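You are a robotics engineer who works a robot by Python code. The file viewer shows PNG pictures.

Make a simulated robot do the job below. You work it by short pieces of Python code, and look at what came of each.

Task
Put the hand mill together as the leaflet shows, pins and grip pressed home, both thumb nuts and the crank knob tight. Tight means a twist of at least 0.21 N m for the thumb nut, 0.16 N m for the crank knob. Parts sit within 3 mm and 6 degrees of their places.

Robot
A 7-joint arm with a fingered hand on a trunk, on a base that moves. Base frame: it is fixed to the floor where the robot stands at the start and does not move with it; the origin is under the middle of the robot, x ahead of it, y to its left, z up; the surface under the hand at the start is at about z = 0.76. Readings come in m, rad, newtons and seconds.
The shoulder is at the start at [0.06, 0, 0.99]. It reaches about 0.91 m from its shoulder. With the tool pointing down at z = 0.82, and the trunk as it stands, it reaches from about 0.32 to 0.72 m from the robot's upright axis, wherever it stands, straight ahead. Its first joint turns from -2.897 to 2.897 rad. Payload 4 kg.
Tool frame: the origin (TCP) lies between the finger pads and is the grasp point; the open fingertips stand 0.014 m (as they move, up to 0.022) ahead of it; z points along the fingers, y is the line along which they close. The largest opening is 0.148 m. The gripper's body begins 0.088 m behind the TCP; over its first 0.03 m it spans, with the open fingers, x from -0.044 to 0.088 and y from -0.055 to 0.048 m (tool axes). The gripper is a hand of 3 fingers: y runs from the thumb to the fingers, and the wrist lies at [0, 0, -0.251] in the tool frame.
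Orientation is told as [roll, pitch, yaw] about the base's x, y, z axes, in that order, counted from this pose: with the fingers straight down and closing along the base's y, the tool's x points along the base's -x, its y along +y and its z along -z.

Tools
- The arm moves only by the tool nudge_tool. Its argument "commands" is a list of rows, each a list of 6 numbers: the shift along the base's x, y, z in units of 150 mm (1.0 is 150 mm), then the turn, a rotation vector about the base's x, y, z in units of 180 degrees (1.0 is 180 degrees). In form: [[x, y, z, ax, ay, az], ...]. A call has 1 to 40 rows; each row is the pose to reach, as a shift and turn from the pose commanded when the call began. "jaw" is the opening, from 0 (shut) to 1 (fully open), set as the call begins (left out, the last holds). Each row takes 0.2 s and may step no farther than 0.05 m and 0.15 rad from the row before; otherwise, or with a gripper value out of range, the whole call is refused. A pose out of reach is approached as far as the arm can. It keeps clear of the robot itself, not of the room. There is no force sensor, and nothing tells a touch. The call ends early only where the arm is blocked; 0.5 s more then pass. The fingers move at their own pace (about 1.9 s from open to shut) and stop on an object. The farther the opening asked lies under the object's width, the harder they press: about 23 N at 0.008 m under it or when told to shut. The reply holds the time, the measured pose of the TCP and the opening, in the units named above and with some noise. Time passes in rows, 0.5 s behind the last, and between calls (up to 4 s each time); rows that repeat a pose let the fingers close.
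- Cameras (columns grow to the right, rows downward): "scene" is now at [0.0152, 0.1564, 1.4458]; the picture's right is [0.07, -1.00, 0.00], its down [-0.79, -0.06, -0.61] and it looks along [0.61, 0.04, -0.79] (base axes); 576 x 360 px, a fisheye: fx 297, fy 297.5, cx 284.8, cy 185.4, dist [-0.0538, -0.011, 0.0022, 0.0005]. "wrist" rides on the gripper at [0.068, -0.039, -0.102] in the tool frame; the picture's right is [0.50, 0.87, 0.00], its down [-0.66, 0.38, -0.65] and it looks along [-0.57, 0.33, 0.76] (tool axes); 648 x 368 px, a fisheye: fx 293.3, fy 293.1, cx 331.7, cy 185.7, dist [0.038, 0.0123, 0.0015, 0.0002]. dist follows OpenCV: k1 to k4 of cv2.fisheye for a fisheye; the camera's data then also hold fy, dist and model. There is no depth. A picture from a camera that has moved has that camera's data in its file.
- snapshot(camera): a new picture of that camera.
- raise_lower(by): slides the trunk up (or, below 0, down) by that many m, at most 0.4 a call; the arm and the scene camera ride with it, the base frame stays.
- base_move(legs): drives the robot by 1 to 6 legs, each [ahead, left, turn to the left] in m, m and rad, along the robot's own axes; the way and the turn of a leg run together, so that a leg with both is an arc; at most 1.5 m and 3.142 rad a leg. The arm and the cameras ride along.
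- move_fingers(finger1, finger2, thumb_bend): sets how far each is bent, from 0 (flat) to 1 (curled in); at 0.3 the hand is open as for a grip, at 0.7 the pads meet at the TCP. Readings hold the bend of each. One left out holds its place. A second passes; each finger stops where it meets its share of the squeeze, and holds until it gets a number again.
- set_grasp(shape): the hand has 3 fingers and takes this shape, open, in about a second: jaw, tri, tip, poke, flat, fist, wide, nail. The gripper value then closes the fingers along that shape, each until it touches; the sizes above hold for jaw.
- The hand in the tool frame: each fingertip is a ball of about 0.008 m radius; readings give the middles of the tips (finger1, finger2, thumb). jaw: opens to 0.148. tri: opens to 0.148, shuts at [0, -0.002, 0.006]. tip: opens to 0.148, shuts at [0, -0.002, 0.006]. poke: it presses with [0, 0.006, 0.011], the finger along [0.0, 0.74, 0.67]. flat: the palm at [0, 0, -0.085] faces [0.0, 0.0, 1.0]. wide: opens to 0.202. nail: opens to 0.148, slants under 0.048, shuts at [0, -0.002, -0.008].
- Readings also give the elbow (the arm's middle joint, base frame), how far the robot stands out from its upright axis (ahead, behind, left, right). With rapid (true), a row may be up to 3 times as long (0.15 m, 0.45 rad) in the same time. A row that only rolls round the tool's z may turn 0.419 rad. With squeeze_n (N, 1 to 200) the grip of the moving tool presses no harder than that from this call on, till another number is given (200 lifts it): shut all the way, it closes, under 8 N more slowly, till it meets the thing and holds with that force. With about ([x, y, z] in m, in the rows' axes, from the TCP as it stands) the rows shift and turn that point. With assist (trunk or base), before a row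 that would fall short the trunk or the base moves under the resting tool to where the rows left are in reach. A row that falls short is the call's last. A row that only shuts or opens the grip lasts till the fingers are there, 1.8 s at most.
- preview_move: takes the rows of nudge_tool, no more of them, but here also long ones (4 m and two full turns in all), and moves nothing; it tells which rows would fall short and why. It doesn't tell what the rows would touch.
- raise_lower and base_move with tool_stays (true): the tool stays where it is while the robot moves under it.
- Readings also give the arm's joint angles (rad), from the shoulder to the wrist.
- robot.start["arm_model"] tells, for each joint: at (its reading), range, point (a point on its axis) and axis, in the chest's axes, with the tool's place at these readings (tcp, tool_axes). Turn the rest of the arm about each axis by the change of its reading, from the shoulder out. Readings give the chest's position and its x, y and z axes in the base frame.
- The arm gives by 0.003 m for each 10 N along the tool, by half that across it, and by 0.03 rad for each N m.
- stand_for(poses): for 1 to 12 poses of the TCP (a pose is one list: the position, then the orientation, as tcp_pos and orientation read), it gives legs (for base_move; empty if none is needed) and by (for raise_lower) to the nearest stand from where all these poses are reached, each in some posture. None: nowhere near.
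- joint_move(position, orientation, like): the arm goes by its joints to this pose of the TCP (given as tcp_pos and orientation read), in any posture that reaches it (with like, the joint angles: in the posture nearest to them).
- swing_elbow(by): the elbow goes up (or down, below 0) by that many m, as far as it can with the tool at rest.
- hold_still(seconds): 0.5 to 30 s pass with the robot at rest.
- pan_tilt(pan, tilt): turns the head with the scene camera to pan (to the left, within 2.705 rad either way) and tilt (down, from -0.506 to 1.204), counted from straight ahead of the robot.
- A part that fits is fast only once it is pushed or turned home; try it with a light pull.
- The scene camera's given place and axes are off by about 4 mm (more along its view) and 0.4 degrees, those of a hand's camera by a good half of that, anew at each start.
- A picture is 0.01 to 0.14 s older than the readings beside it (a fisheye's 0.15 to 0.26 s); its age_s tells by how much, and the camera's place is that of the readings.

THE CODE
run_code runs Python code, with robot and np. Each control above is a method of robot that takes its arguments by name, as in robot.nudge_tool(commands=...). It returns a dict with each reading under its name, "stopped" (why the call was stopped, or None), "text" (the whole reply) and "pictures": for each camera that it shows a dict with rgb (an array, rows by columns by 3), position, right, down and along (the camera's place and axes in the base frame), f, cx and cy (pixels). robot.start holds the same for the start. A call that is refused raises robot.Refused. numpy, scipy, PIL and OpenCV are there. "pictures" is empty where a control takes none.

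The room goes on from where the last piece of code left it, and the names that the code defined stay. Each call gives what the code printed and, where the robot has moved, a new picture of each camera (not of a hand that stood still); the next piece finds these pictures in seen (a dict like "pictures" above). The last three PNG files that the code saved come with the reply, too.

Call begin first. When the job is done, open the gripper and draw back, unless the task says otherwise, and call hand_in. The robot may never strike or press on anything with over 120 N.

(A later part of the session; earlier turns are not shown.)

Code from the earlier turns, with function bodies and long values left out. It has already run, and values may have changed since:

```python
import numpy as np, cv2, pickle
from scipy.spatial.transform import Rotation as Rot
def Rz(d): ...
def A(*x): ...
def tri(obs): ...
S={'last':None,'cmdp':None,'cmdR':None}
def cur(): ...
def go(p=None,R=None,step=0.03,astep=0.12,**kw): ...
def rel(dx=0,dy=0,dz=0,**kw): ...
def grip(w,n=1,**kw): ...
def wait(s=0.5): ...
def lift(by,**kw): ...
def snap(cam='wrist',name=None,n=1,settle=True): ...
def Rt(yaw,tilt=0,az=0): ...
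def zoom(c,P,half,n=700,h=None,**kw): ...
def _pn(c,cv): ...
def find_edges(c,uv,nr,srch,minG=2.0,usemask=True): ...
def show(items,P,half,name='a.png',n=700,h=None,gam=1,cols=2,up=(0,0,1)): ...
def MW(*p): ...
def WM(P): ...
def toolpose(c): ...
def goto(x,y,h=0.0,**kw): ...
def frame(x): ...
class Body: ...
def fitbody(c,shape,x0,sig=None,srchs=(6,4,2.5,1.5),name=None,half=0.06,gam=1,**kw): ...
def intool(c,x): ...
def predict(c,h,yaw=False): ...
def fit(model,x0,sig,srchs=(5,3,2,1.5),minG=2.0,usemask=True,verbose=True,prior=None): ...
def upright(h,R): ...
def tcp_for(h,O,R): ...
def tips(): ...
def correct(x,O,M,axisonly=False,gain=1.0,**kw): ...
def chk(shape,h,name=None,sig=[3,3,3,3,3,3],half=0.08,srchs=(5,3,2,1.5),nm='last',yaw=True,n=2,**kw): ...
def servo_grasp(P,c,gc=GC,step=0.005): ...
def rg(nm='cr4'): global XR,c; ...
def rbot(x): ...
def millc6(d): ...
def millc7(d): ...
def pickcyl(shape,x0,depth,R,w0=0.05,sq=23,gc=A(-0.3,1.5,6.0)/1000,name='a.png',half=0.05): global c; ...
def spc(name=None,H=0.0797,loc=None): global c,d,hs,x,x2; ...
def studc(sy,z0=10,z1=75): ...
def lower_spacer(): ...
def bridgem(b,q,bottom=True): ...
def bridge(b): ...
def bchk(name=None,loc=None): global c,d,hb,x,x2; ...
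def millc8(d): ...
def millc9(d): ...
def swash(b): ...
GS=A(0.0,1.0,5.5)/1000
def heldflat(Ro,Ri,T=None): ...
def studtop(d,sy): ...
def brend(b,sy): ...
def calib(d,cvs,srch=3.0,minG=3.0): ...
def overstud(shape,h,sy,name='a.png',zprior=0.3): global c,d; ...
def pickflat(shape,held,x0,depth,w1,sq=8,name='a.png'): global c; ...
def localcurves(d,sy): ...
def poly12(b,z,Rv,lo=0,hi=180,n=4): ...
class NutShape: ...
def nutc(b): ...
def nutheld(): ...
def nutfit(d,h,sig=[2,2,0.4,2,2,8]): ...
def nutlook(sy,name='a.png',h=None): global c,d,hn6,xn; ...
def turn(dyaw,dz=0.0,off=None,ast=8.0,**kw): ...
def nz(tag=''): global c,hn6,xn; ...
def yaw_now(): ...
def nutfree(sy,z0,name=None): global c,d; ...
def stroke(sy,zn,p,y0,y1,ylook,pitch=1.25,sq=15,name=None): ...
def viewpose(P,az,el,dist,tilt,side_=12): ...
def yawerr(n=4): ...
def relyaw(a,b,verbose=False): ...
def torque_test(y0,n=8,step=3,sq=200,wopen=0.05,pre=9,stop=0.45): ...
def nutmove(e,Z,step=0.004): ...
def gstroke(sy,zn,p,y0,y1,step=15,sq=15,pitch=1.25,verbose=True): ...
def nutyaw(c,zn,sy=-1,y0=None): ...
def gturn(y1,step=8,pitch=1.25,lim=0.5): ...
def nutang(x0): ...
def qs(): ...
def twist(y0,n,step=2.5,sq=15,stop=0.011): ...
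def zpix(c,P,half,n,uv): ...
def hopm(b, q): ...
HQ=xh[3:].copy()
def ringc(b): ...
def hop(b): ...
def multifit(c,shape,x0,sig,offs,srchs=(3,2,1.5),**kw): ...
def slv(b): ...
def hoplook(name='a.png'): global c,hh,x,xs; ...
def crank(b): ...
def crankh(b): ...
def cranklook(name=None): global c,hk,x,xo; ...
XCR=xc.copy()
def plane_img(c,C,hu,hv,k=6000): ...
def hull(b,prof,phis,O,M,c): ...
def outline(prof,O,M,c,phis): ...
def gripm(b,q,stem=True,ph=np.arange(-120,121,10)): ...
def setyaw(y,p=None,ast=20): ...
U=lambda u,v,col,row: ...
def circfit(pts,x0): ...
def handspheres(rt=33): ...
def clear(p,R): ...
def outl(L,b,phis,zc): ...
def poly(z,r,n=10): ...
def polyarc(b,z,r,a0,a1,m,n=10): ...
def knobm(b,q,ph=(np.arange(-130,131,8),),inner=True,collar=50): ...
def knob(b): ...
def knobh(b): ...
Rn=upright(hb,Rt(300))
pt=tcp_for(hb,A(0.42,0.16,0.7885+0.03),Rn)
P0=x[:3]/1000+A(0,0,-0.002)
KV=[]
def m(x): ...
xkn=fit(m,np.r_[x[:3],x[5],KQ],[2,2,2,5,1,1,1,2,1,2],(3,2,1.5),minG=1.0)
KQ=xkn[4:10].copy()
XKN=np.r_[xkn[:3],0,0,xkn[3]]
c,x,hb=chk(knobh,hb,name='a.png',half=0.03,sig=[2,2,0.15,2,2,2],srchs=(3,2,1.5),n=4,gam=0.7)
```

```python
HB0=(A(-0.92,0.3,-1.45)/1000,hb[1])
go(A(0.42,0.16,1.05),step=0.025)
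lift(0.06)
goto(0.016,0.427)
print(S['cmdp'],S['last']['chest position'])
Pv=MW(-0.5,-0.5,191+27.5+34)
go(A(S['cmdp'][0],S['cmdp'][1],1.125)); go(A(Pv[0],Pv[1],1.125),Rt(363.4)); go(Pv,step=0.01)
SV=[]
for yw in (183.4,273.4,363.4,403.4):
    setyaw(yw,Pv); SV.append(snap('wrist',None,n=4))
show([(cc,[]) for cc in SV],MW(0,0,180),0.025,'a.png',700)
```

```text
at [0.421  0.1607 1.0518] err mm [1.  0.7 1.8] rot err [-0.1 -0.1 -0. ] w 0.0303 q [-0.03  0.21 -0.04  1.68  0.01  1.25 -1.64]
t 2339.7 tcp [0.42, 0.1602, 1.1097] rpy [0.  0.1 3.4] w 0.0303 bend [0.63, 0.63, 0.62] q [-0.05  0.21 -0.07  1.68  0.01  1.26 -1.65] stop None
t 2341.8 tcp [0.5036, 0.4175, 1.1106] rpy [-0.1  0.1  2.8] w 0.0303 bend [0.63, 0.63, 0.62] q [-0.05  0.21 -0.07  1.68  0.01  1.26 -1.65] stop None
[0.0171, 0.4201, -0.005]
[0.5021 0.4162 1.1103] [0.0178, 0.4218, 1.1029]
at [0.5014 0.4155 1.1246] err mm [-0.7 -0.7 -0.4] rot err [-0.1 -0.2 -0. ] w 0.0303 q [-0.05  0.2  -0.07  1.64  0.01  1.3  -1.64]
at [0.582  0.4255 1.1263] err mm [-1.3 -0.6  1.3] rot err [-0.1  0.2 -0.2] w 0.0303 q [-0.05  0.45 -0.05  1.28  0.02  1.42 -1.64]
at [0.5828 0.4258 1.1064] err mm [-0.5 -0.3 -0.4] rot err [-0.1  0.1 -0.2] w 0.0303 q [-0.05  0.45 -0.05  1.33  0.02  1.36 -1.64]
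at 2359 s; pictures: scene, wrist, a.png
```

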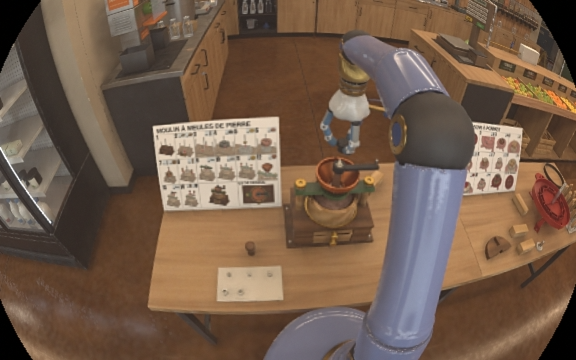

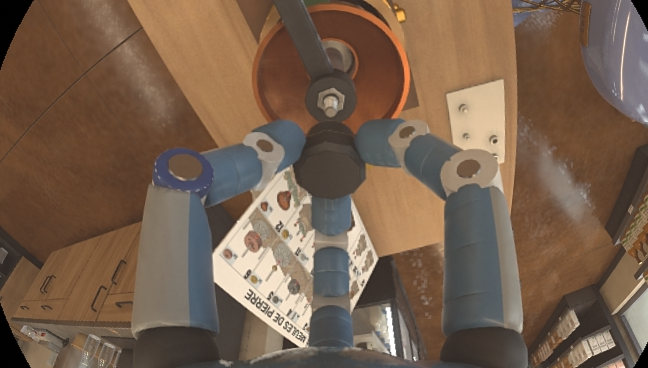

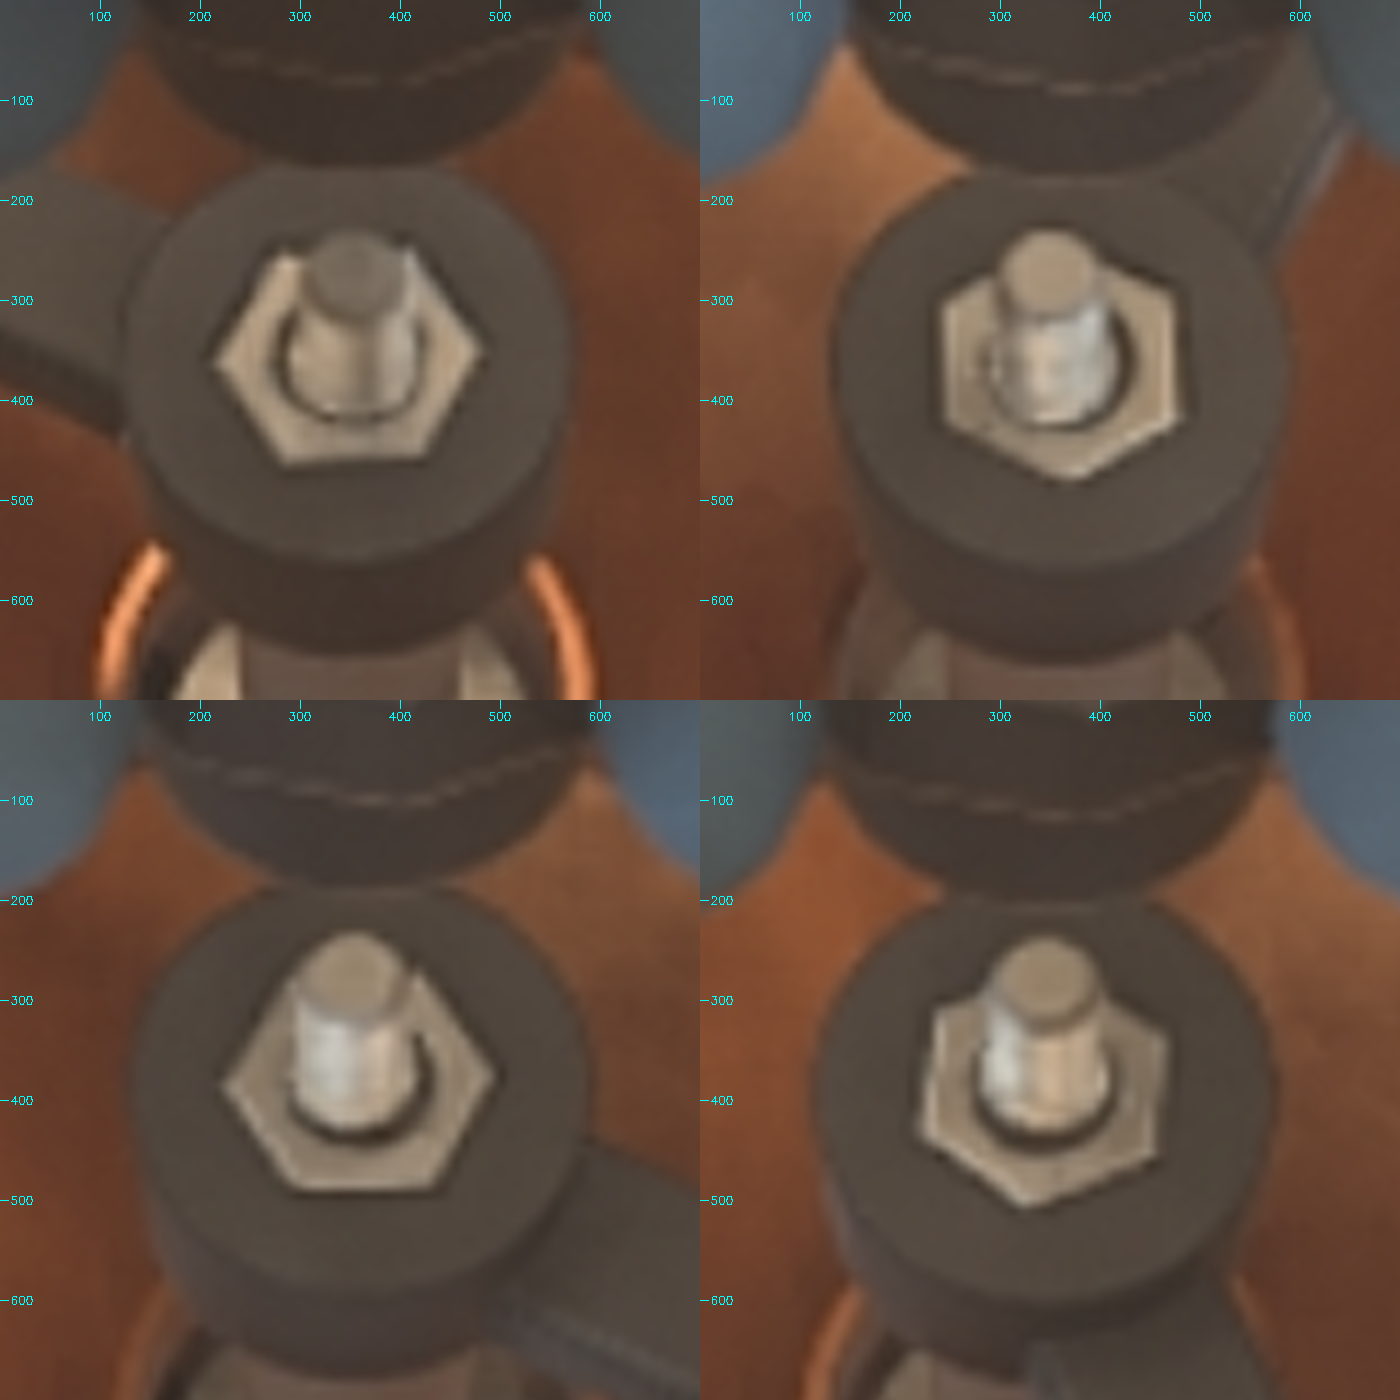

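```python
Pz=MW(0,0,180); Zs=[zoom(cc,Pz,0.025,700) for cc in SV]
px=[(353,273),(348,273),(354,276),(346,280)]
T0,res=tri(list(zip(Zs,px))); print('tip',WM(T0),res)
def hop2(b): return [b.arc(0,HQ[0],b.az-100,b.az+100,40),b.arc(0,HQ[1],b.az-100,b.az+100,40)]
HO=[fitbody(cc,hop2,np.r_[MW(0,-0.3,148)*1000,0,0],[2,2,2,.05,.05],(3,2,1.5),verbose=False) for cc in SV]
Hm=np.mean([h[:3] for h in HO],0); print('hopper',WM(Hm/1000))
Z2=[]
for z,h in zip(Zs,HO):
    z=dict(z); z['position']=z['position']-(h[:3]-Hm)/1000; Z2.append(z)
T1,res=tri(list(zip(Z2,px))); print('tip',WM(T1),res); DT=T1*1000-Hm; print(DT)
HB=[fitbody(cc,lambda b:[b.arc(0,16.8,b.az-130,b.az+130,30)]+b.hexa(0,9.6,30),np.r_[MW(0,0,175.5)*1000,1,0,275],[2,2,2,.3,.3,2],(3,2,1.5),verbose=False) for cc in SV]
```

```text
tip [ -0.0936  -0.1364 192.0111] [[-4.1, 0.6], [4.2, 2.0], [-2.9, 1.1], [3.4, -3.6]]
body [ 583.5   425.66 1003.39   -0.      0.  ]
body [ 583.38  425.9  1003.95   -0.      0.  ]
body [ 583.37  425.22 1003.58   -0.     -0.  ]
body [ 583.1   425.24 1003.08    0.     -0.  ]
hopper [ -0.5401  -1.1274 149.2218]
tip [ -0.1772  -0.0687 192.5425] [[-2.0, 0.3], [1.1, 1.0], [-0.6, -0.7], [-0.3, -0.5]]
[ 0.2994  1.0784 43.3207]
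body [ 581.2   424.7  1026.98    1.08   -0.03  275.63]
body [ 584.01  425.37 1030.6     1.06    0.02  275.06]
body [ 583.91  425.84 1030.39    0.95   -0.03  275.34]
body [ 582.91  425.37 1032.04    0.94   -0.01  274.84]
at 2359 s; pictures: none, as the robot has not moved
```

```python
xo=np.r_[Hm,0,0]; hb=HB0 if False else hb
def knoblook(name=None,zs=0.15):
    global c,x,hb,xo
    c=snap('wrist','kl',n=4)
    x=fitbody(c,knobh,predict(c,hb,True),[1.5,1.5,zs,1.5,1.5,3],(2.5,1.5),verbose=False); hb=intool(c,x)
    xo=fitbody(c,hop2,xo,[2,2,2,.05,.05],(3,2,1.5),verbose=False)
    O,M=frame(x); bot=(O+M@A(0,0,-KQ[5]/1000))*1000
    e=bot-(xo[:3]+DT); print('knob mouth from tip',np.round(e,2),'tilt,yaw',np.round(x[3:],2),'in tool',np.round(hb[0]*1000,2),'tcp-cmd',np.round((np.array(S['last']['tcp_pos'])-S['cmdp'])*1000,1))
    if name: show([(c,knobh(Body(c,*frame(x)))+hop2(Body(c,*frame(xo))))],x[:3]/1000+A(0,0,-0.025),0.05,name,900,gam=0.7)
    return e
c=SV[-1]; x=fitbody(c,knobh,predict(c,hb,True),[1.5,1.5,0.15,1.5,1.5,5],(3,2,1.5)); hb=intool(c,x)
e=knoblook()
correct(x,(x[:3]-e+A(0,0,10))/1000,np.eye(3),axisonly=True,gain=0.6,step=0.006); e=knoblook()
go(S['cmdp']+(A(0,0,4)-e)/1000,step=0.003); e=knoblook()
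go(S['cmdp']+(A(0,0,2)-e)/1000,step=0.002); e=knoblook('a.png')
```

```text
fit n 44 of 58 med 0.23 in0.5 0.73 sd [0.1  0.12 0.14 0.32 0.51 1.33]
body [ 583.46  426.37 1107.99    0.48   -0.17 -102.71]
body [ 583.39  426.35 1108.14    0.33   -0.45 -102.71]
body [ 583.06  425.23 1003.13    0.     -0.  ]
knob mouth from tip [ 0.25  0.2  34.06] tilt,yaw [   0.33   -0.45 -102.71] in tool [-1.01  0.68 -1.65] tcp-cmd [-0.2 -1.5  0.4]
at [0.5828 0.425  1.0815] err mm [-0.3 -0.9 -1.2] rot err [-0.  -0.2  0.1] w 0.0305 q [ 0.06  0.47  0.1   1.39 -0.05  1.29 -2.29]
body [ 582.96  426.31 1083.01   -0.22   -0.21 -102.85]
body [ 583.09  425.55 1002.33    0.     -0.01]
knob mouth from tip [-0.33 -0.43  9.74] tilt,yaw [  -0.22   -0.21 -102.85] in tool [-0.93  0.61 -1.73] tcp-cmd [-0.5 -0.9 -0.9]
at [0.5836 0.425  1.078 ] err mm [ 0.2 -1.4  1. ] rot err [-0.  -0.2  0.1] w 0.0305 q [ 0.06  0.47  0.1   1.4  -0.05  1.28 -2.29]
body [ 583.51  426.26 1079.23   -0.11    0.31 -100.91]
body [ 583.35  425.   1003.4     0.     -0.01]
knob mouth from tip [-0.29  0.13  4.88] tilt,yaw [  -0.11    0.31 -100.91] in tool [-0.92  0.6  -1.8 ] tcp-cmd [ 0.2 -1.4  1.1]
at [0.5836 0.4255 1.075 ] err mm [-0.1 -0.7  0.9] rot err [-0.  -0.2  0.1] w 0.0305 q [ 0.06  0.47  0.1   1.4  -0.05  1.27 -2.29]
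body [ 584.78  426.77 1076.44    0.09    0.19 -100.35]
body [ 584.47  425.38 1002.91    0.     -0.01]
knob mouth from tip [-0.08  0.35  2.59] tilt,yaw [   0.09    0.19 -100.35] in tool [-0.94  0.57 -1.85] tcp-cmd [-0.  -0.7  1. ]
at 2365 s; pictures: scene, wrist, a.png
```

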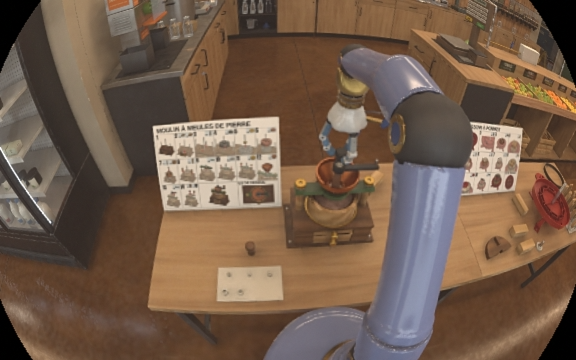

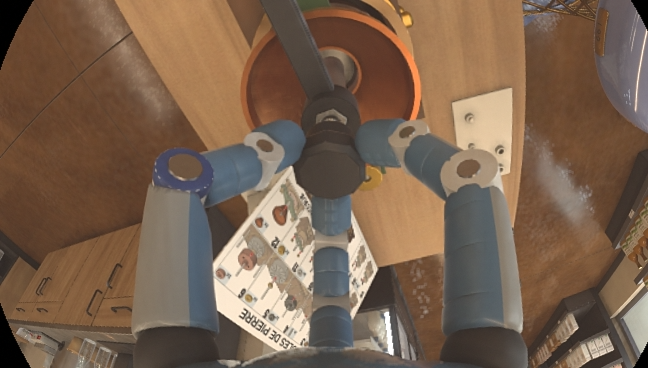

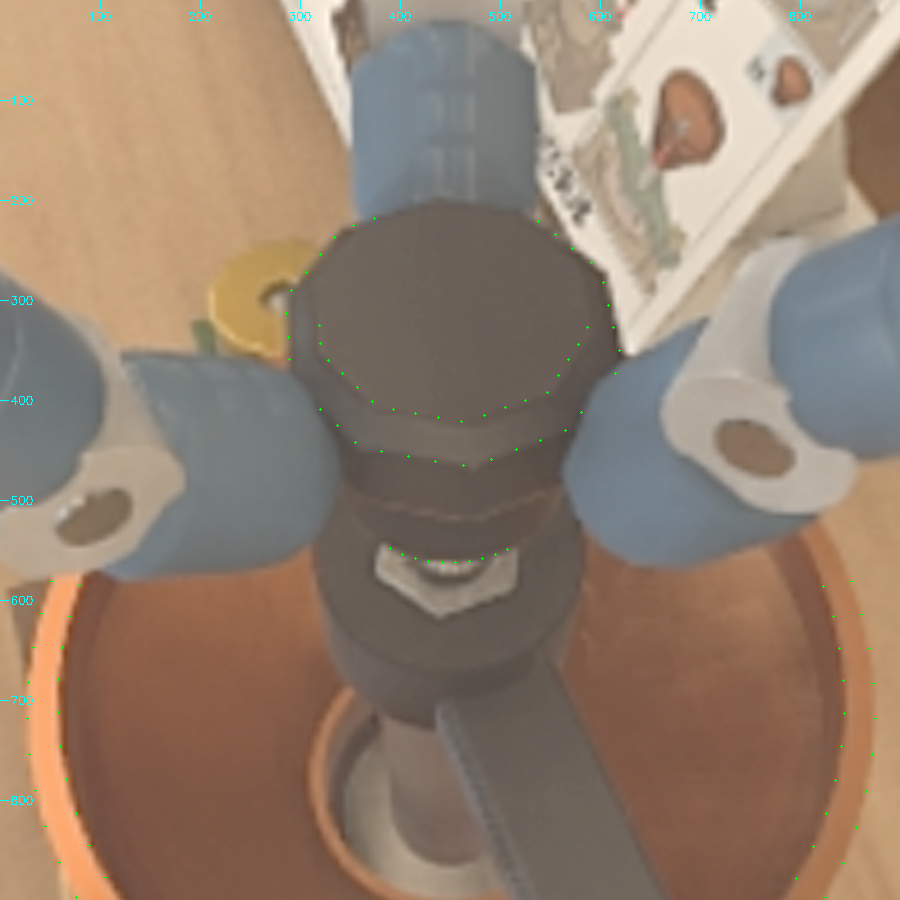

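```python
for k in range(7):
    go(S['cmdp']+A(-0.3*e[0],-0.3*e[1],-2.2)/1000,step=0.0012,quiet=True); z0=e[2]; e=knoblook('a.png')
    if S['last']['tcp_pos'][2]-S['cmdp'][2]>0.0021: print('stopped'); break
```

```text
body [ 583.83  427.31 1074.01    0.03    0.32 -100.74]
body [ 583.33  425.89 1002.65   -0.     -0.01]
knob mouth from tip [0.05 0.36 0.41] tilt,yaw [   0.03    0.32 -100.74] in tool [-0.85  0.61 -1.89] tcp-cmd [-0.2 -0.3  0.7]
body [ 584.88  426.86 1072.74    0.04    0.24 -100.83]
body [ 584.04  425.44 1002.93   -0.     -0.01]
knob mouth from tip [ 0.42  0.36 -1.14] tilt,yaw [   0.04    0.24 -100.83] in tool [-0.69  0.47 -1.95] tcp-cmd [ 0.6 -0.4  1.8]
body [ 585.33  426.05 1070.77    0.22    0.36 -100.71]
body [ 584.29  424.54 1003.22   -0.     -0.01]
knob mouth from tip [ 0.56  0.54 -3.4 ] tilt,yaw [   0.22    0.36 -100.71] in tool [-0.67  0.47 -1.99] tcp-cmd [ 1.  -0.2  1.7]
body [ 584.26  426.59 1068.33    0.2     0.22 -100.81]
body [ 583.91  424.89 1003.05   -0.     -0.01]
knob mouth from tip [-0.05  0.72 -5.67] tilt,yaw [   0.2     0.22 -100.81] in tool [-0.65  0.44 -2.01] tcp-cmd [ 0.2 -0.5  1.5]
body [ 583.71  427.03 1066.34    0.72    0.71 -100.84]
body [ 583.6   425.79 1003.22   -0.     -0.02]
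knob mouth from tip [-0.53  0.5  -7.83] tilt,yaw [   0.72    0.71 -100.84] in tool [-0.68  0.46 -2.  ] tcp-cmd [-0.2  0.5  2.4]
stopped
at 2371 s; pictures: scene, wrist, a.png
```

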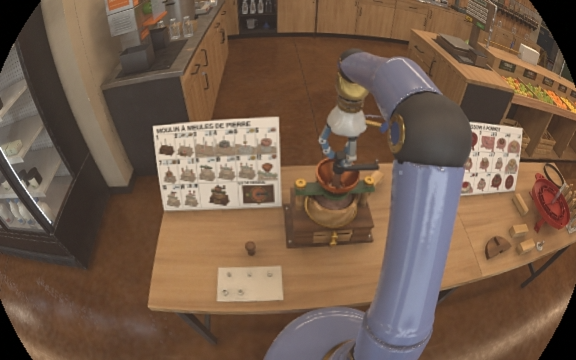

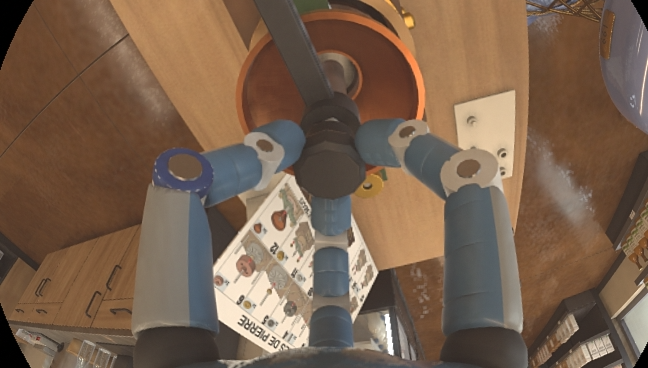

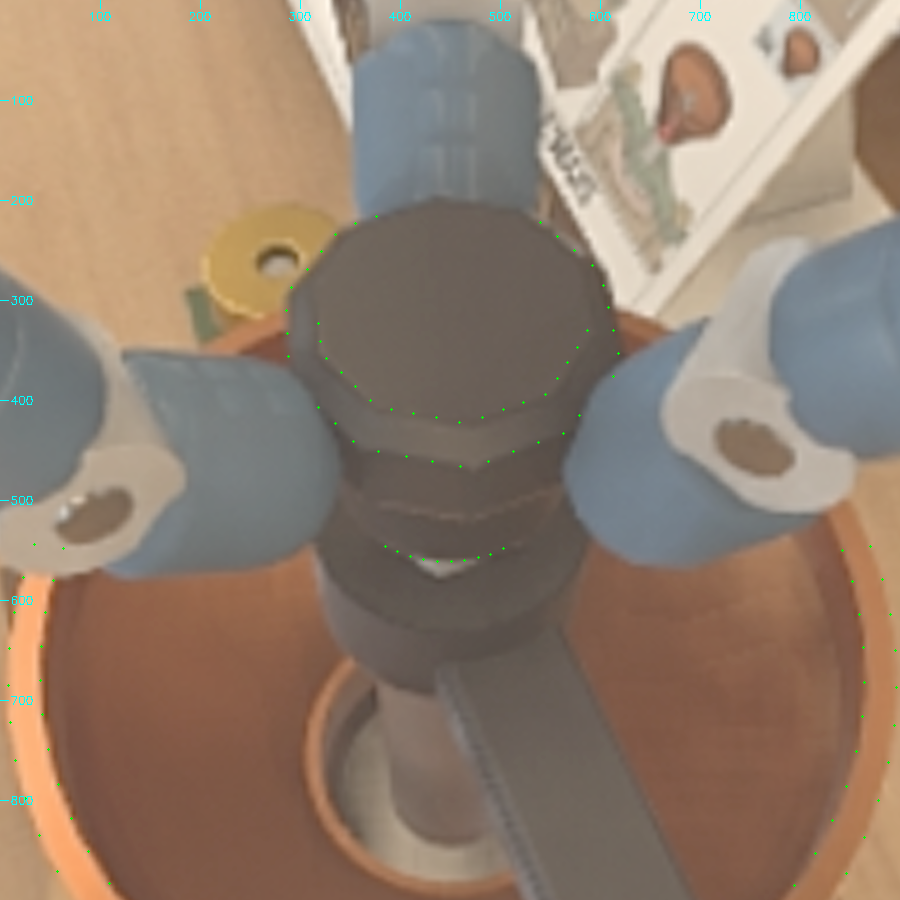

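```python
for k in range(5):
    go(S['cmdp']+A(0,0,-1.5)/1000,step=0.001,quiet=True); z0=e[2]; e=knoblook('a.png')
    if e[2]-z0>-0.6: print('stopped'); break
```

```text
body [ 582.97  427.02 1063.84    0.38    0.4  -101.01]
body [ 582.68  425.4  1002.35   -0.     -0.02]
knob mouth from tip [-0.21  0.72 -9.46] tilt,yaw [   0.38    0.4  -101.01] in tool [-0.7   0.6  -1.97] tcp-cmd [-1.3 -0.1  1.1]
body [ 582.88  427.1  1063.75    0.75    0.47 -101.27]
body [ 582.69  425.49 1002.42   -0.     -0.02]
knob mouth from tip [-0.34  0.9  -9.61] tilt,yaw [   0.75    0.47 -101.27] in tool [-0.75  0.8  -1.97] tcp-cmd [-1.2 -0.2  2.5]
stopped
at 2373 s; pictures: scene, wrist, a.png
```

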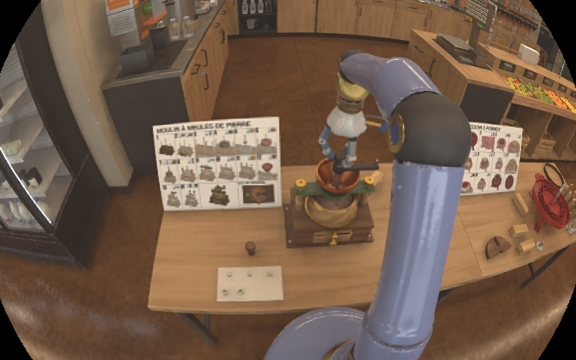

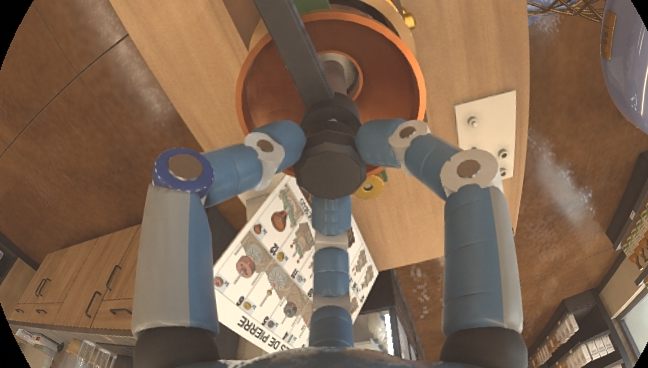

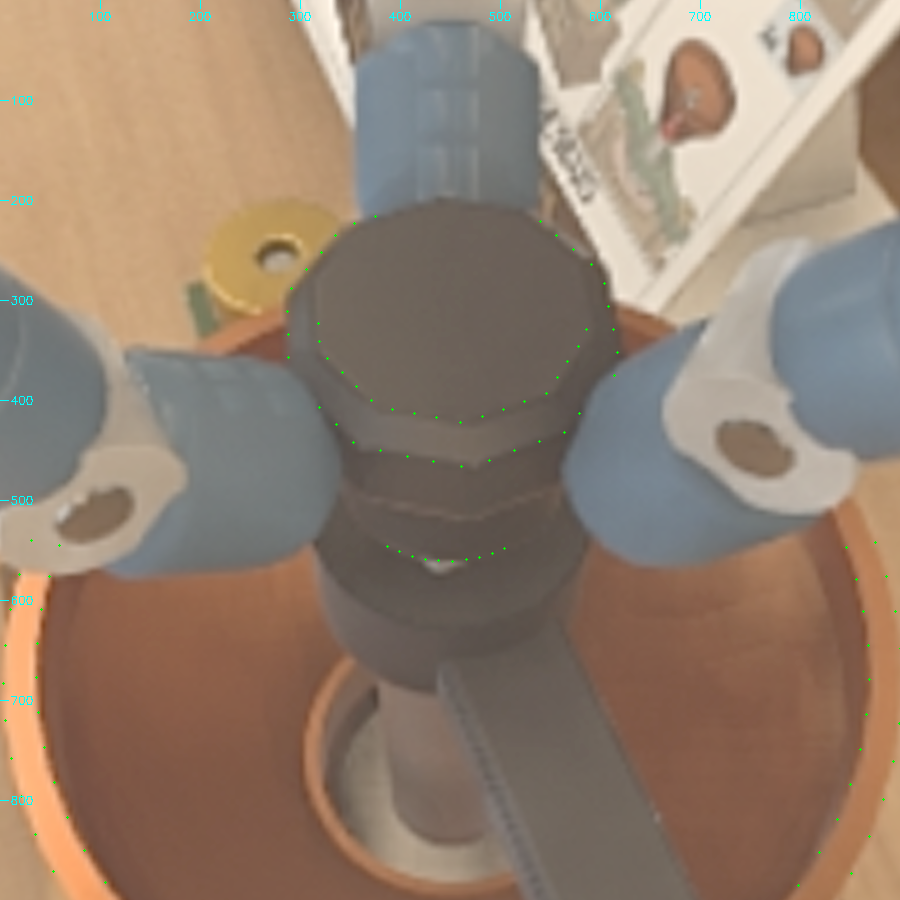

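```python
go(S['cmdp']+A(-0.6,0,0.5)/1000,step=0.001,quiet=True)
OFF3=A(-0.8,0.5,4)/1000
for k in range(3):
    turn(-80,-1.25*80/360/1000,OFF3); e=knoblook()
rel(0,0,0.002,step=0.001); e=knoblook()
rel(0,0,0.002,step=0.001); e=knoblook('a.png')
rel(0,0,-0.002,step=0.001); tips()
```

```text
at [0.5818 0.426  1.0623] err mm [-0.3 -0.5  2. ] rot err [-0.2 -0.2 -0. ] w 0.0309 q [-0.14  0.48 -0.19  1.43  0.09  1.24 -0.99]
body [ 583.25  426.6  1064.44    0.62   -0.    179.09]
body [ 582.58  425.5  1003.21   -0.     -0.02]
knob mouth from tip [ 0.38  0.33 -9.72] tilt,yaw [  0.62  -0.   179.09] in tool [-0.83  0.58 -2.11] tcp-cmd [-0.3 -0.5  2. ]
at [0.5825 0.428  1.0622] err mm [-0.5  0.6  2.2] rot err [-0.3 -0.1  0.1] w 0.031 q [-0.32  0.51 -0.44  1.44  0.22  1.24  0.32]
body [ 583.12  427.15 1063.93    0.54   -0.23  100.35]
body [ 583.16  426.55 1002.99   -0.     -0.01]
knob mouth from tip [ -0.23  -0.21 -10.01] tilt,yaw [  0.54  -0.23 100.35] in tool [-0.75  0.44 -2.24] tcp-cmd [-0.3  0.5  2.2]
at [0.583  0.4279 1.0618] err mm [-0.9  1.2  2. ] rot err [ 0.2  0.3 -0.2] w 0.0313 q [-0.5   0.58 -0.74  1.43  0.39  1.28  1.6 ]
body [ 583.16  426.74 1063.34   -0.42   -0.91   20.32]
body [ 583.42  425.82 1002.75   -0.     -0.02]
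knob mouth from tip [ -0.12  -0.36 -10.35] tilt,yaw [-0.42 -0.91 20.32] in tool [-0.44  0.76 -2.33] tcp-cmd [-0.5  0.4  2.4]
at [0.5835 0.4271 1.0626] err mm [-0.4  0.4  0.8] rot err [ 0.2  0.2 -0. ] w 0.0309 q [-0.5   0.58 -0.74  1.42  0.39  1.29  1.59]
body [ 583.36  426.87 1063.83   -0.26   -0.62   19.44]
body [ 583.39  425.79 1002.77   -0.     -0.02]
knob mouth from tip [-0.03 -0.13 -9.88] tilt,yaw [-0.26 -0.62 19.44] in tool [-0.38  0.51 -2.44] tcp-cmd [-0.4  0.3  0.8]
at [0.5837 0.4263 1.0624] err mm [-0.2 -0.4 -1.4] rot err [ 0.2  0.2 -0. ] w 0.0312 q [-0.5   0.58 -0.74  1.43  0.39  1.29  1.59]
body [ 584.36  427.25 1064.32   -0.23   -0.7    19.53]
body [ 584.09  426.08 1002.63   -0.     -0.02]
knob mouth from tip [ 0.3  -0.03 -9.26] tilt,yaw [-0.23 -0.7  19.53] in tool [ 0.02  0.18 -2.47] tcp-cmd [-0.2 -0.5 -1.3]
at [0.5836 0.4262 1.0621] err mm [-0.3 -0.5  0.3] rot err [ 0.2  0.1 -0. ] w 0.0313 q [-0.5   0.58 -0.74  1.43  0.39  1.28  1.59]
bend [0.63, 0.63, 0.62] r [21.5 21.9 21.1] z [4.6 5.6 4.7] w 0.0313
at 2385 s; pictures: scene, wrist, a.png
```

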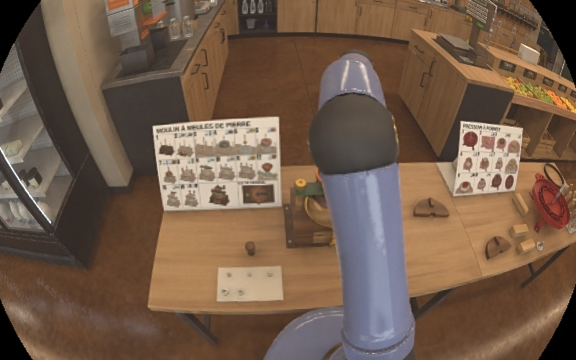

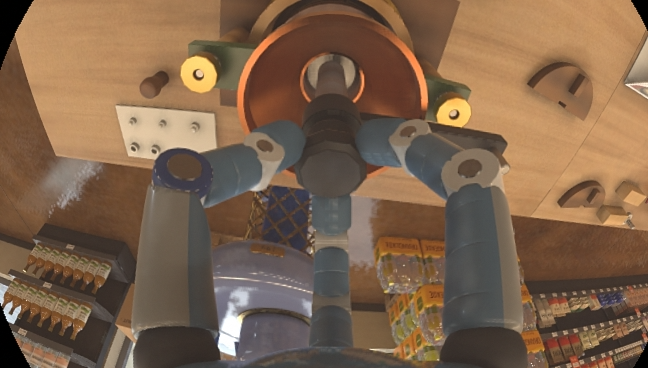

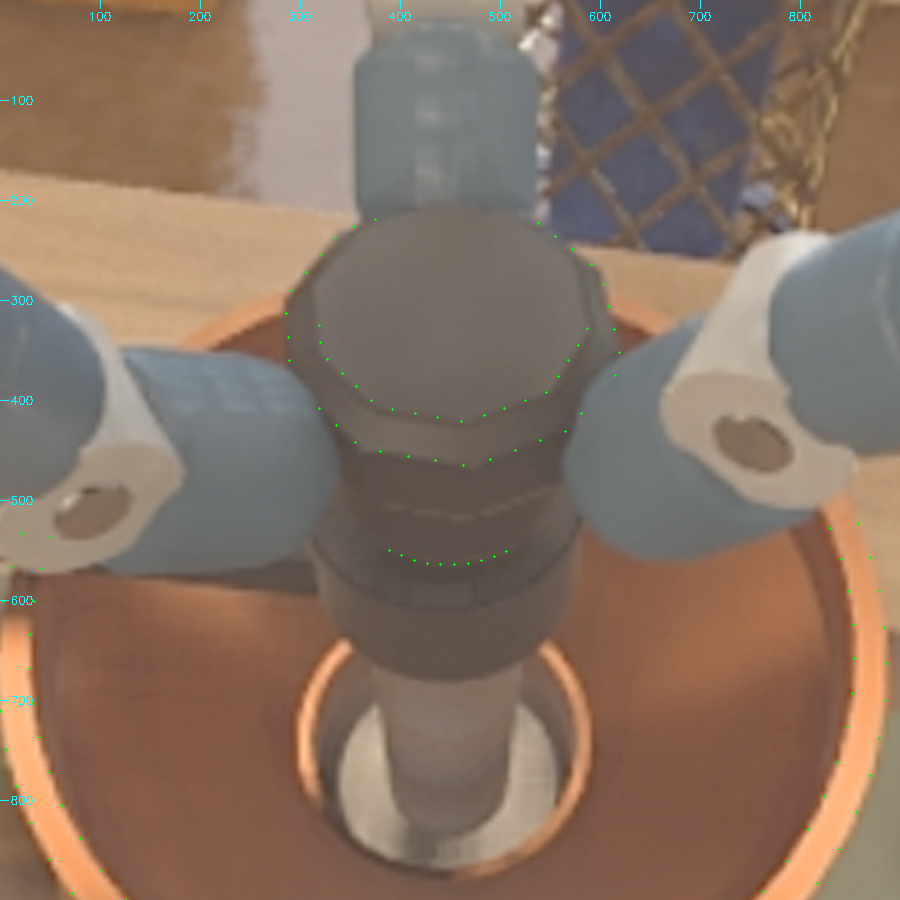

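```python
def knobfree(z0,name=None,yaws=None):
    "free knob on the spindle: height of its mouth against the tip; hand's place against the axis"
    global c,xo,xkf
    c=snap('wrist','kf',n=4)
    xo=fitbody(c,hop2,xo,[2,2,2,.05,.05],(3,2,1.5),verbose=False); T=xo[:3]+DT
    best=None
    for yw in (yaws if yaws is not None else (0,12,24)):
        m=lambda x:[(c,knobf(Body(c,(T+x[:3]+A(0,0,KQ[5]))/1000,Rz(x[3]))))]
        x=fit(m,np.r_[0,0,z0,yw],[.1,.1,2,8],(3,2,1.5),verbose=False); n=0
        for k in m(x)[0][1]:
            uv,nr=_pn(c,k); e,ok,g=find_edges(c,uv,nr,1.5,2.0,False); n+=(ok*np.exp(-(((e-uv)*nr).sum(1)/0.35)**2)).sum()
        if best is None or n>best[0]: best=(n,x,m(x))
    xkf=best[1]; p,R_=toolpose(c); d=p*1000-T
    print('free knob',np.round(xkf[:3],2),'angle %.1f'%(xkf[3]%36),'score %.0f'%best[0],'tcp from tip',np.round(d,2))
    if name: show(best[2],(T+A(0,0,z0+10))/1000,0.03,name,700,gam=0.7)
    return xkf[2],d
def knobf(b): return knobm(b,KQ,(np.arange(-110,111,7),),True,0)
grip(0.045); wait(0.5)
setyaw(333.4)
zk,dk=knobfree(-10.5,'a.png')
def crankarm(b): return [b.seg((25,s*8,-10.2),(104,s*8,-10.2),14) for s in(1,-1)]+[b.circ(11.2,2.8,8,103.5,0)]
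show([(c,crank(Body(c,*frame(XCR))))],MW(0,-55,165),0.08,'b.png',800,gam=0.7)
```

```text
at [0.5824 0.4255 1.064 ] err mm [-1.5 -1.2  2.2] rot err [ 0.2  0.1 -0. ] w 0.0445 q [-0.5   0.58 -0.74  1.43  0.39  1.29  1.59]
body [ 583.38  425.26 1001.73    0.     -0.02]
free knob [-0.01  0.03 -9.45] angle 19.6 score 42 tcp from tip [ 0.27  0.56 16.91]
at 2392 s; pictures: scene, wrist, a.png, b.png
```

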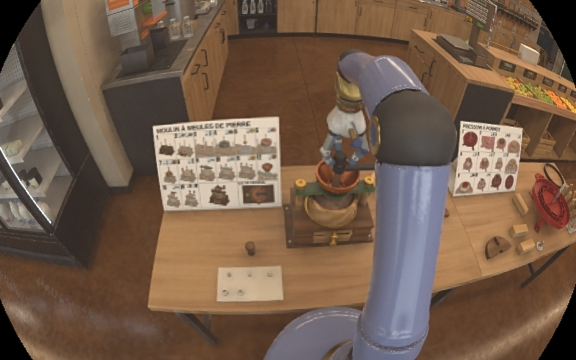

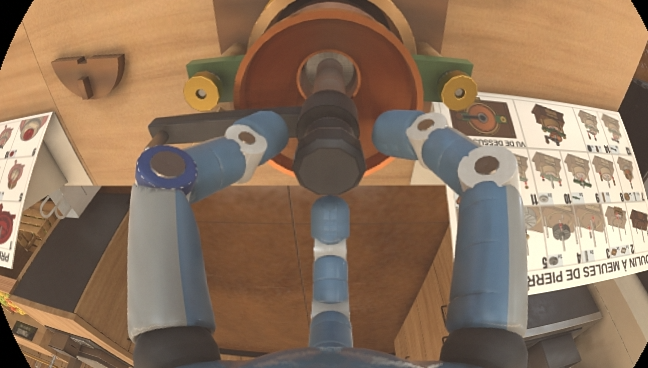

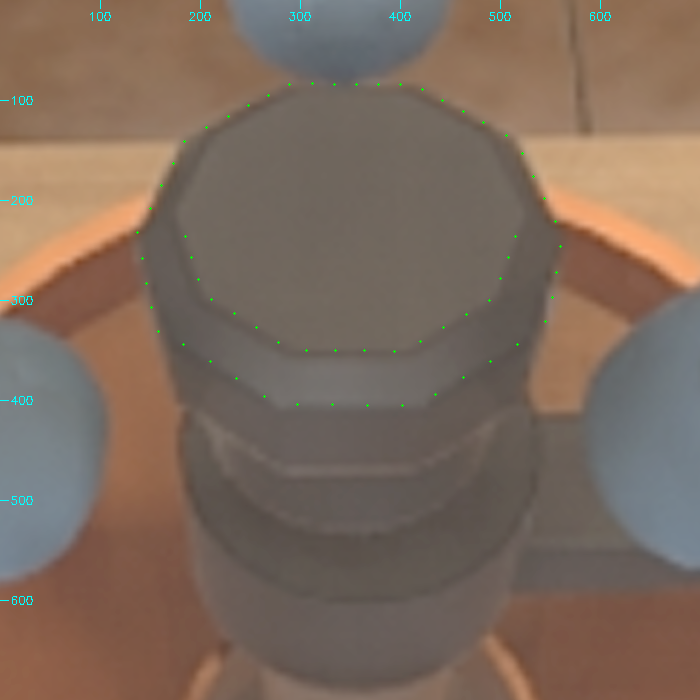

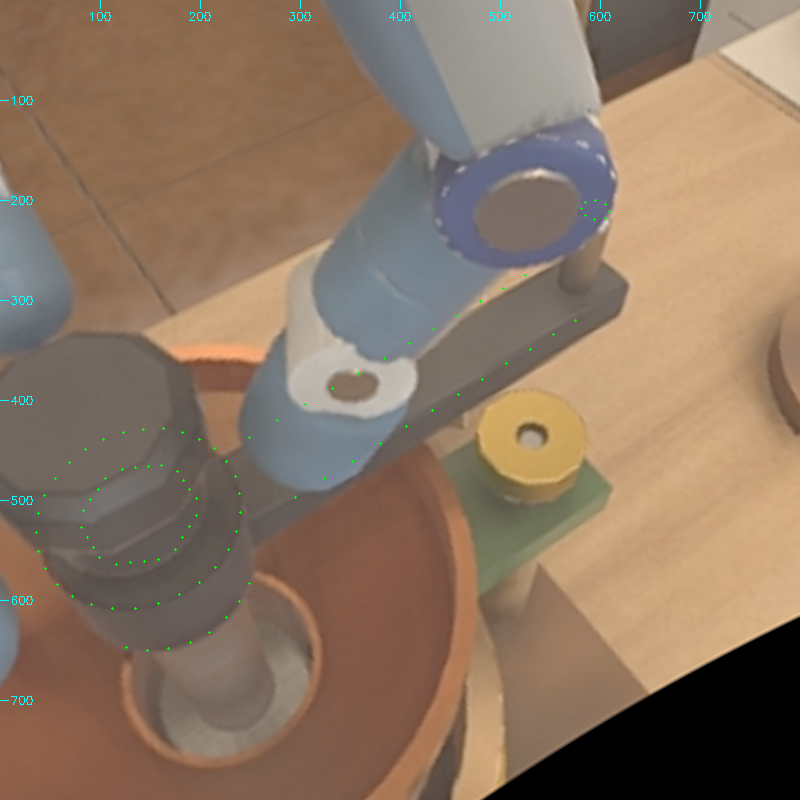

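```python
def kcentre(zk,dk,y0):
    e=(A(0.3,0.3,zk+KQ[5]-1.8)-dk)/1000; e[:2]*=0.8
    setyaw(y0,S['cmdp']+e)
def kstroke(zk,dk,y0=403.4,y1=153.4,sq=12,name=None):
    kcentre(zk,dk,y0)
    grip(0.037,quiet=True); grip(0.0,n=2,squeeze_n=sq,quiet=True); wait(0.5); w=S['last']['grip_width']
    for k in range(2):
        turn((y1-y0)/2,-1.25*(y0-y1)/2/360/1000,quiet=True)
        r=S['last']; err=(np.array(r['tcp_pos'])-S['cmdp'])*1000
        print('w',w,r['grip_width'],'err',np.round(err,1),'rot',np.round(np.degrees(Rot.from_matrix(cur()[1]@S['cmdR'].T).as_rotvec()),2))
        if np.linalg.norm(err[:2])>4: break
    grip(0.046,quiet=True); wait(0.5)
    setyaw(333.4)
    return knobfree(zk-1.25*(y0-y1)/360,name)
for k in range(3):
    z0=zk; zk,dk=kstroke(zk,dk,name='a.png')
    if z0-zk<0.45: break
```

```text
w 0.029 0.0283 err [-0.5  1.  -0.8] rot [-0.22 -0.09  0.18]
w 0.029 0.0281 err [-0.6  1.  -0.8] rot [-0.03 -0.05 -0.13]
body [ 583.29  425.28 1002.53    0.     -0.02]
free knob [  0.01  -0.07 -10.07] angle 24.8 score 38 tcp from tip [-0.2   0.45 14.66]
w 0.0299 0.0283 err [-1.6  0.   0.2] rot [-0.37  0.12  0.01]
w 0.0299 0.0283 err [-1.2  0.4  0.4] rot [ 0.28  0.05 -0.08]
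body [ 583.23  426.15 1002.64    0.01   -0.02]
free knob [ -0.02  -0.11 -11.01] angle 29.7 score 34 tcp from tip [ 0.3  -0.04 15.54]
w 0.0295 0.03 err [ 0.4 -0.4 -0. ] rot [ 0.04  0.12 -0.16]
w 0.0295 0.0297 err [-1.  -0.   0.1] rot [ 0.1   0.33 -0.02]
body [ 582.93  426.37 1002.24    0.01   -0.02]
free knob [ -0.03  -0.13 -12.08] angle 29.8 score 36 tcp from tip [ 0.53  0.17 14.  ]
at 2453 s; pictures: scene, wrist, a.png
```

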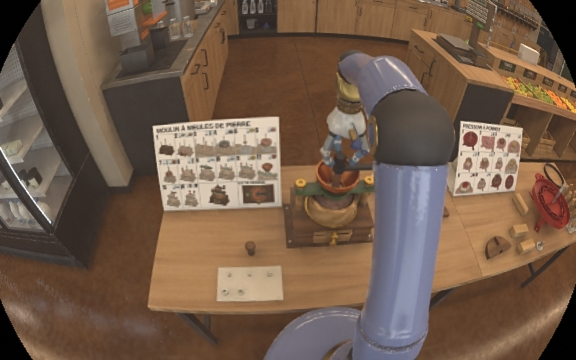

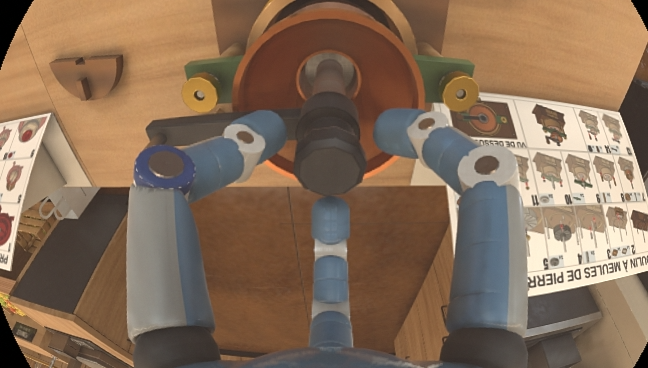

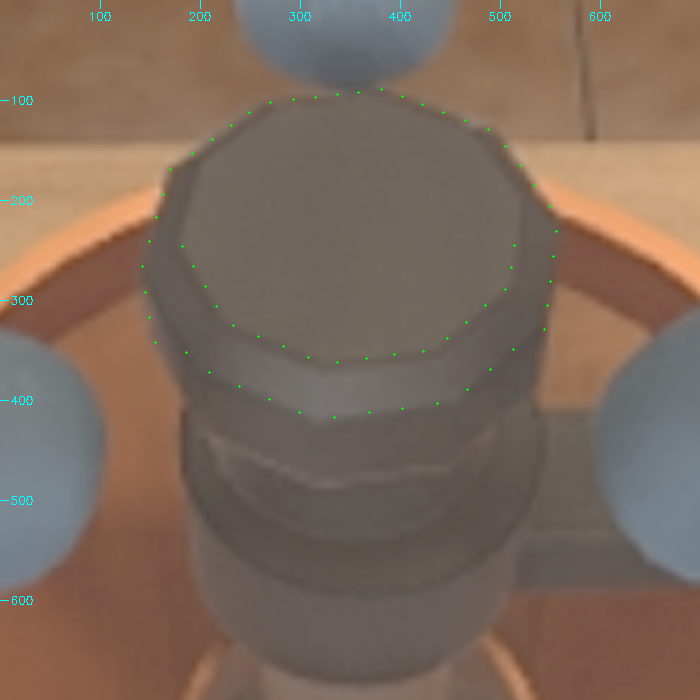

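```python
def kguard(zk,dk,y0=403.4,y1=163.4,step=12,sq=12,lim=0.55):
    global c,x,hb
    kcentre(zk,dk,y0)
    grip(0.037,quiet=True); grip(0.0,n=2,squeeze_n=sq,quiet=True); wait(0.5)
    c=snap('wrist',None,n=2); T=xo[:3]+DT
    x=fitbody(c,knobh,np.r_[T+A(0,0,zk+KQ[5]),0,0,xkf[3]],[1.5,1.5,0.5,.5,.5,4],(2.5,1.5),verbose=False); hb=intool(c,x); h0=hb
    y=y0
    while y>y1+0.1:
        s=min(step,y-y1); turn(-s,-1.25*s/360/1000,quiet=True); y-=s
        r=S['last']; err=(np.array(r['tcp_pos'])-S['cmdp'])*1000; rot=np.degrees(Rot.from_matrix(cur()[1]@S['cmdR'].T).as_rotvec())
        c=snap('wrist',None,n=2); x=fitbody(c,knobh,predict(c,hb,True),[1,1,0.3,.5,.5,6],(2.5,1.5),verbose=False); hb=intool(c,x)
        slip=-np.degrees(Rot.from_matrix(hb[1]@h0[1].T).as_rotvec()[2])
        print('yaw %.0f w %.4f'%(y,r['grip_width']),'err',np.round(err,1),'rot',np.round(rot,2),'slip %.1f'%slip)
        if rot[2]>lim or np.linalg.norm(err[:2])>3.5 or abs(slip)>7: print('resistance'); return y,True
    return y,False
import io,contextlib
def quietly(f,*a,**k):
    b=io.StringIO()
    with contextlib.redirect_stdout(b): r=f(*a,**k)
    print('\n'.join(l for l in b.getvalue().split('\n') if l and not l.startswith('body'))); return r
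y,res=quietly(kguard,zk,dk,step=16)
if not res:
    grip(0.046,quiet=True); wait(0.5); setyaw(333.4); zk,dk=knobfree(zk-0.83,'a.png')
```

```text
yaw 387 w 0.0257 err [-0.6 -1.7  1.2] rot [-0.02 -0.08 -0.13] slip -1.1
yaw 371 w 0.0262 err [-0.3 -1.8  1.2] rot [-0.03  0.17  0.12] slip -1.8
yaw 355 w 0.0265 err [-0.3 -1.6  1.3] rot [ 0.05 -0.12 -0.04] slip -1.3
yaw 339 w 0.0270 err [-0.3 -1.7  1.2] rot [-0.21  0.08 -0.26] slip -1.2
yaw 323 w 0.0267 err [-0.3 -1.7  1.3] rot [-0.18  0.14 -0.13] slip -1.4
yaw 307 w 0.0272 err [-0.1 -1.4  1.2] rot [-0.23 -0.17 -0.05] slip -1.5
yaw 291 w 0.0277 err [-0.1  0.3 -0.1] rot [-0.31  0.   -0.38] slip -1.8
yaw 275 w 0.0277 err [-0.4 -0.1 -0.1] rot [-0.16 -0.13 -0.25] slip -0.5
yaw 259 w 0.0276 err [-1.3 -0.7  0.9] rot [-0.11  0.02 -0.18] slip -1.3
yaw 243 w 0.0276 err [-1.3 -0.6  0.8] rot [ 0.    0.13 -0.17] slip -1.1
yaw 227 w 0.0267 err [-1.2 -0.6  0.8] rot [-0.    0.08  0.25] slip -1.6
yaw 211 w 0.0274 err [-1.2  0.2  0.7] rot [ 0.2  -0.21  0.26] slip -1.8
yaw 195 w 0.0273 err [-1.1  0.3  1.1] rot [ 0.12  0.21 -0.07] slip -2.2
yaw 179 w 0.0272 err [-1.2  0.1  1.1] rot [ 0.06  0.11 -0.06] slip -1.7
yaw 163 w 0.0274 err [-1.3  0.3  0.7] rot [ 0.15 -0.1  -0.05] slip -0.8
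body [ 582.81  425.4  1002.5     0.01   -0.02]
free knob [ -0.05   0.03 -12.79] angle 6.6 score 36 tcp from tip [ 0.37  0.32 10.81]
at 2487 s; pictures: scene, wrist, a.png
```

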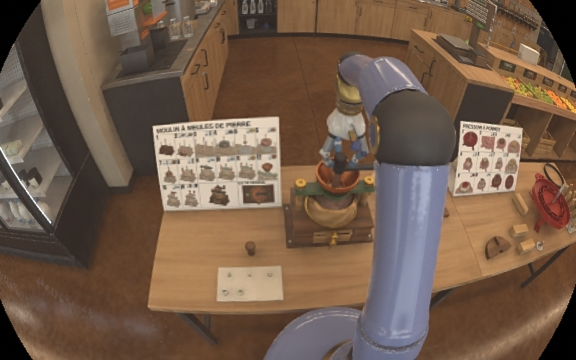

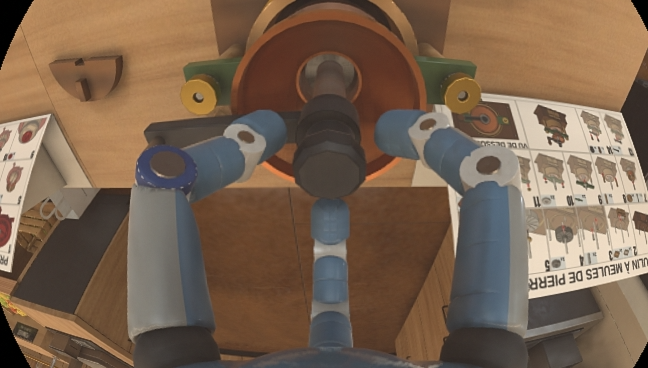

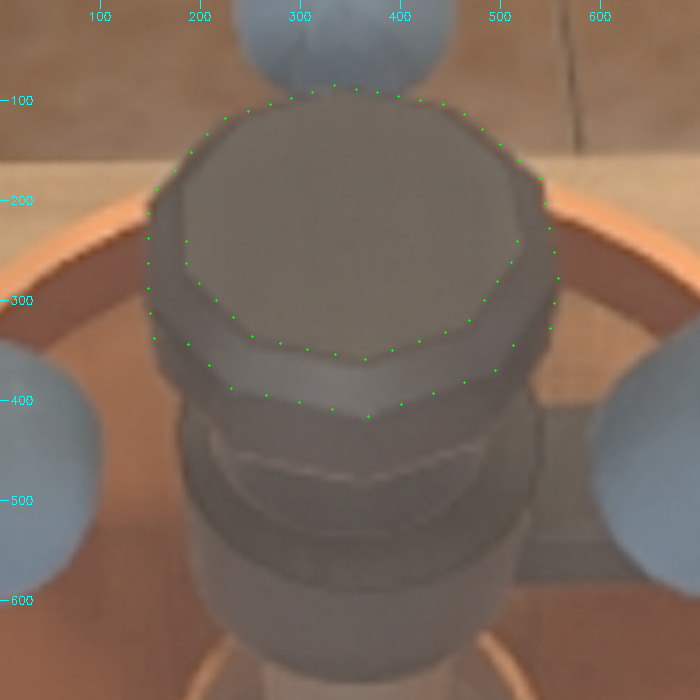

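```python
y,res=quietly(kguard,zk,dk,step=12)
if not res:
    grip(0.046,quiet=True); wait(0.5); setyaw(333.4); zk,dk=knobfree(zk-0.83,'a.png')
```

```text
yaw 391 w 0.0297 err [-1.   0.3 -0.8] rot [-0.07 -0.11 -0.  ] slip -1.7
yaw 379 w 0.0294 err [-0.6 -0.7 -0.9] rot [-0.22  0.1   0.08] slip -0.1
yaw 367 w 0.0294 err [-0.6 -0.7 -1. ] rot [-0.17 -0.02 -0.12] slip 0.5
yaw 355 w 0.0288 err [-0.8 -0.7 -0.7] rot [-0.29  0.02 -0.16] slip -0.7
yaw 343 w 0.0285 err [-0.6 -0.9 -0.5] rot [ 0.07  0.04 -0.07] slip 0.1
yaw 331 w 0.0285 err [-0.6 -1.  -0.7] rot [-0.17  0.16  0.07] slip 0.7
yaw 319 w 0.0286 err [-0.6 -1.  -0.7] rot [-0.19 -0.14 -0.19] slip -0.4
yaw 307 w 0.0289 err [-0.7 -1.  -0.7] rot [ 0.15  0.18 -0.05] slip -0.8
yaw 295 w 0.0283 err [-0.6 -1.1 -0.5] rot [-0.03 -0.2   0.03] slip 0.3
yaw 283 w 0.0282 err [-0.7 -1.1 -0.5] rot [-0.16  0.2  -0.12] slip 0.3
yaw 271 w 0.0286 err [ 0.9 -0.4  1.3] rot [-0.05 -0.12  0.02] slip 0.6
yaw 259 w 0.0286 err [ 0.9 -0.5  1.3] rot [-0.09  0.13 -0.07] slip 0.2
yaw 247 w 0.0286 err [ 0.8 -0.3  1.4] rot [-0.02  0.26  0.13] slip -0.3
yaw 235 w 0.0283 err [ 0.6 -0.2  1.4] rot [ 0.04  0.25 -0.02] slip -0.6
yaw 223 w 0.0284 err [ 0.5 -0.2  1.5] rot [ 0.01  0.32 -0.11] slip -0.4
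yaw 211 w 0.0284 err [-0.4 -1.  -0.7] rot [-0.07 -0.11  0.15] slip 0.4
yaw 199 w 0.0288 err [-0.5 -0.8 -0.6] rot [-0.07  0.03  0.06] slip 4.2
yaw 187 w 0.0280 err [-0.7 -0.5 -0.4] rot [-0.13  0.1   0.31] slip 6.5
yaw 175 w 0.0280 err [-0.5  0.2  1.1] rot [-0.21  0.25  0.67] slip 11.5
resistance
at 2516 s; pictures: scene, wrist
```

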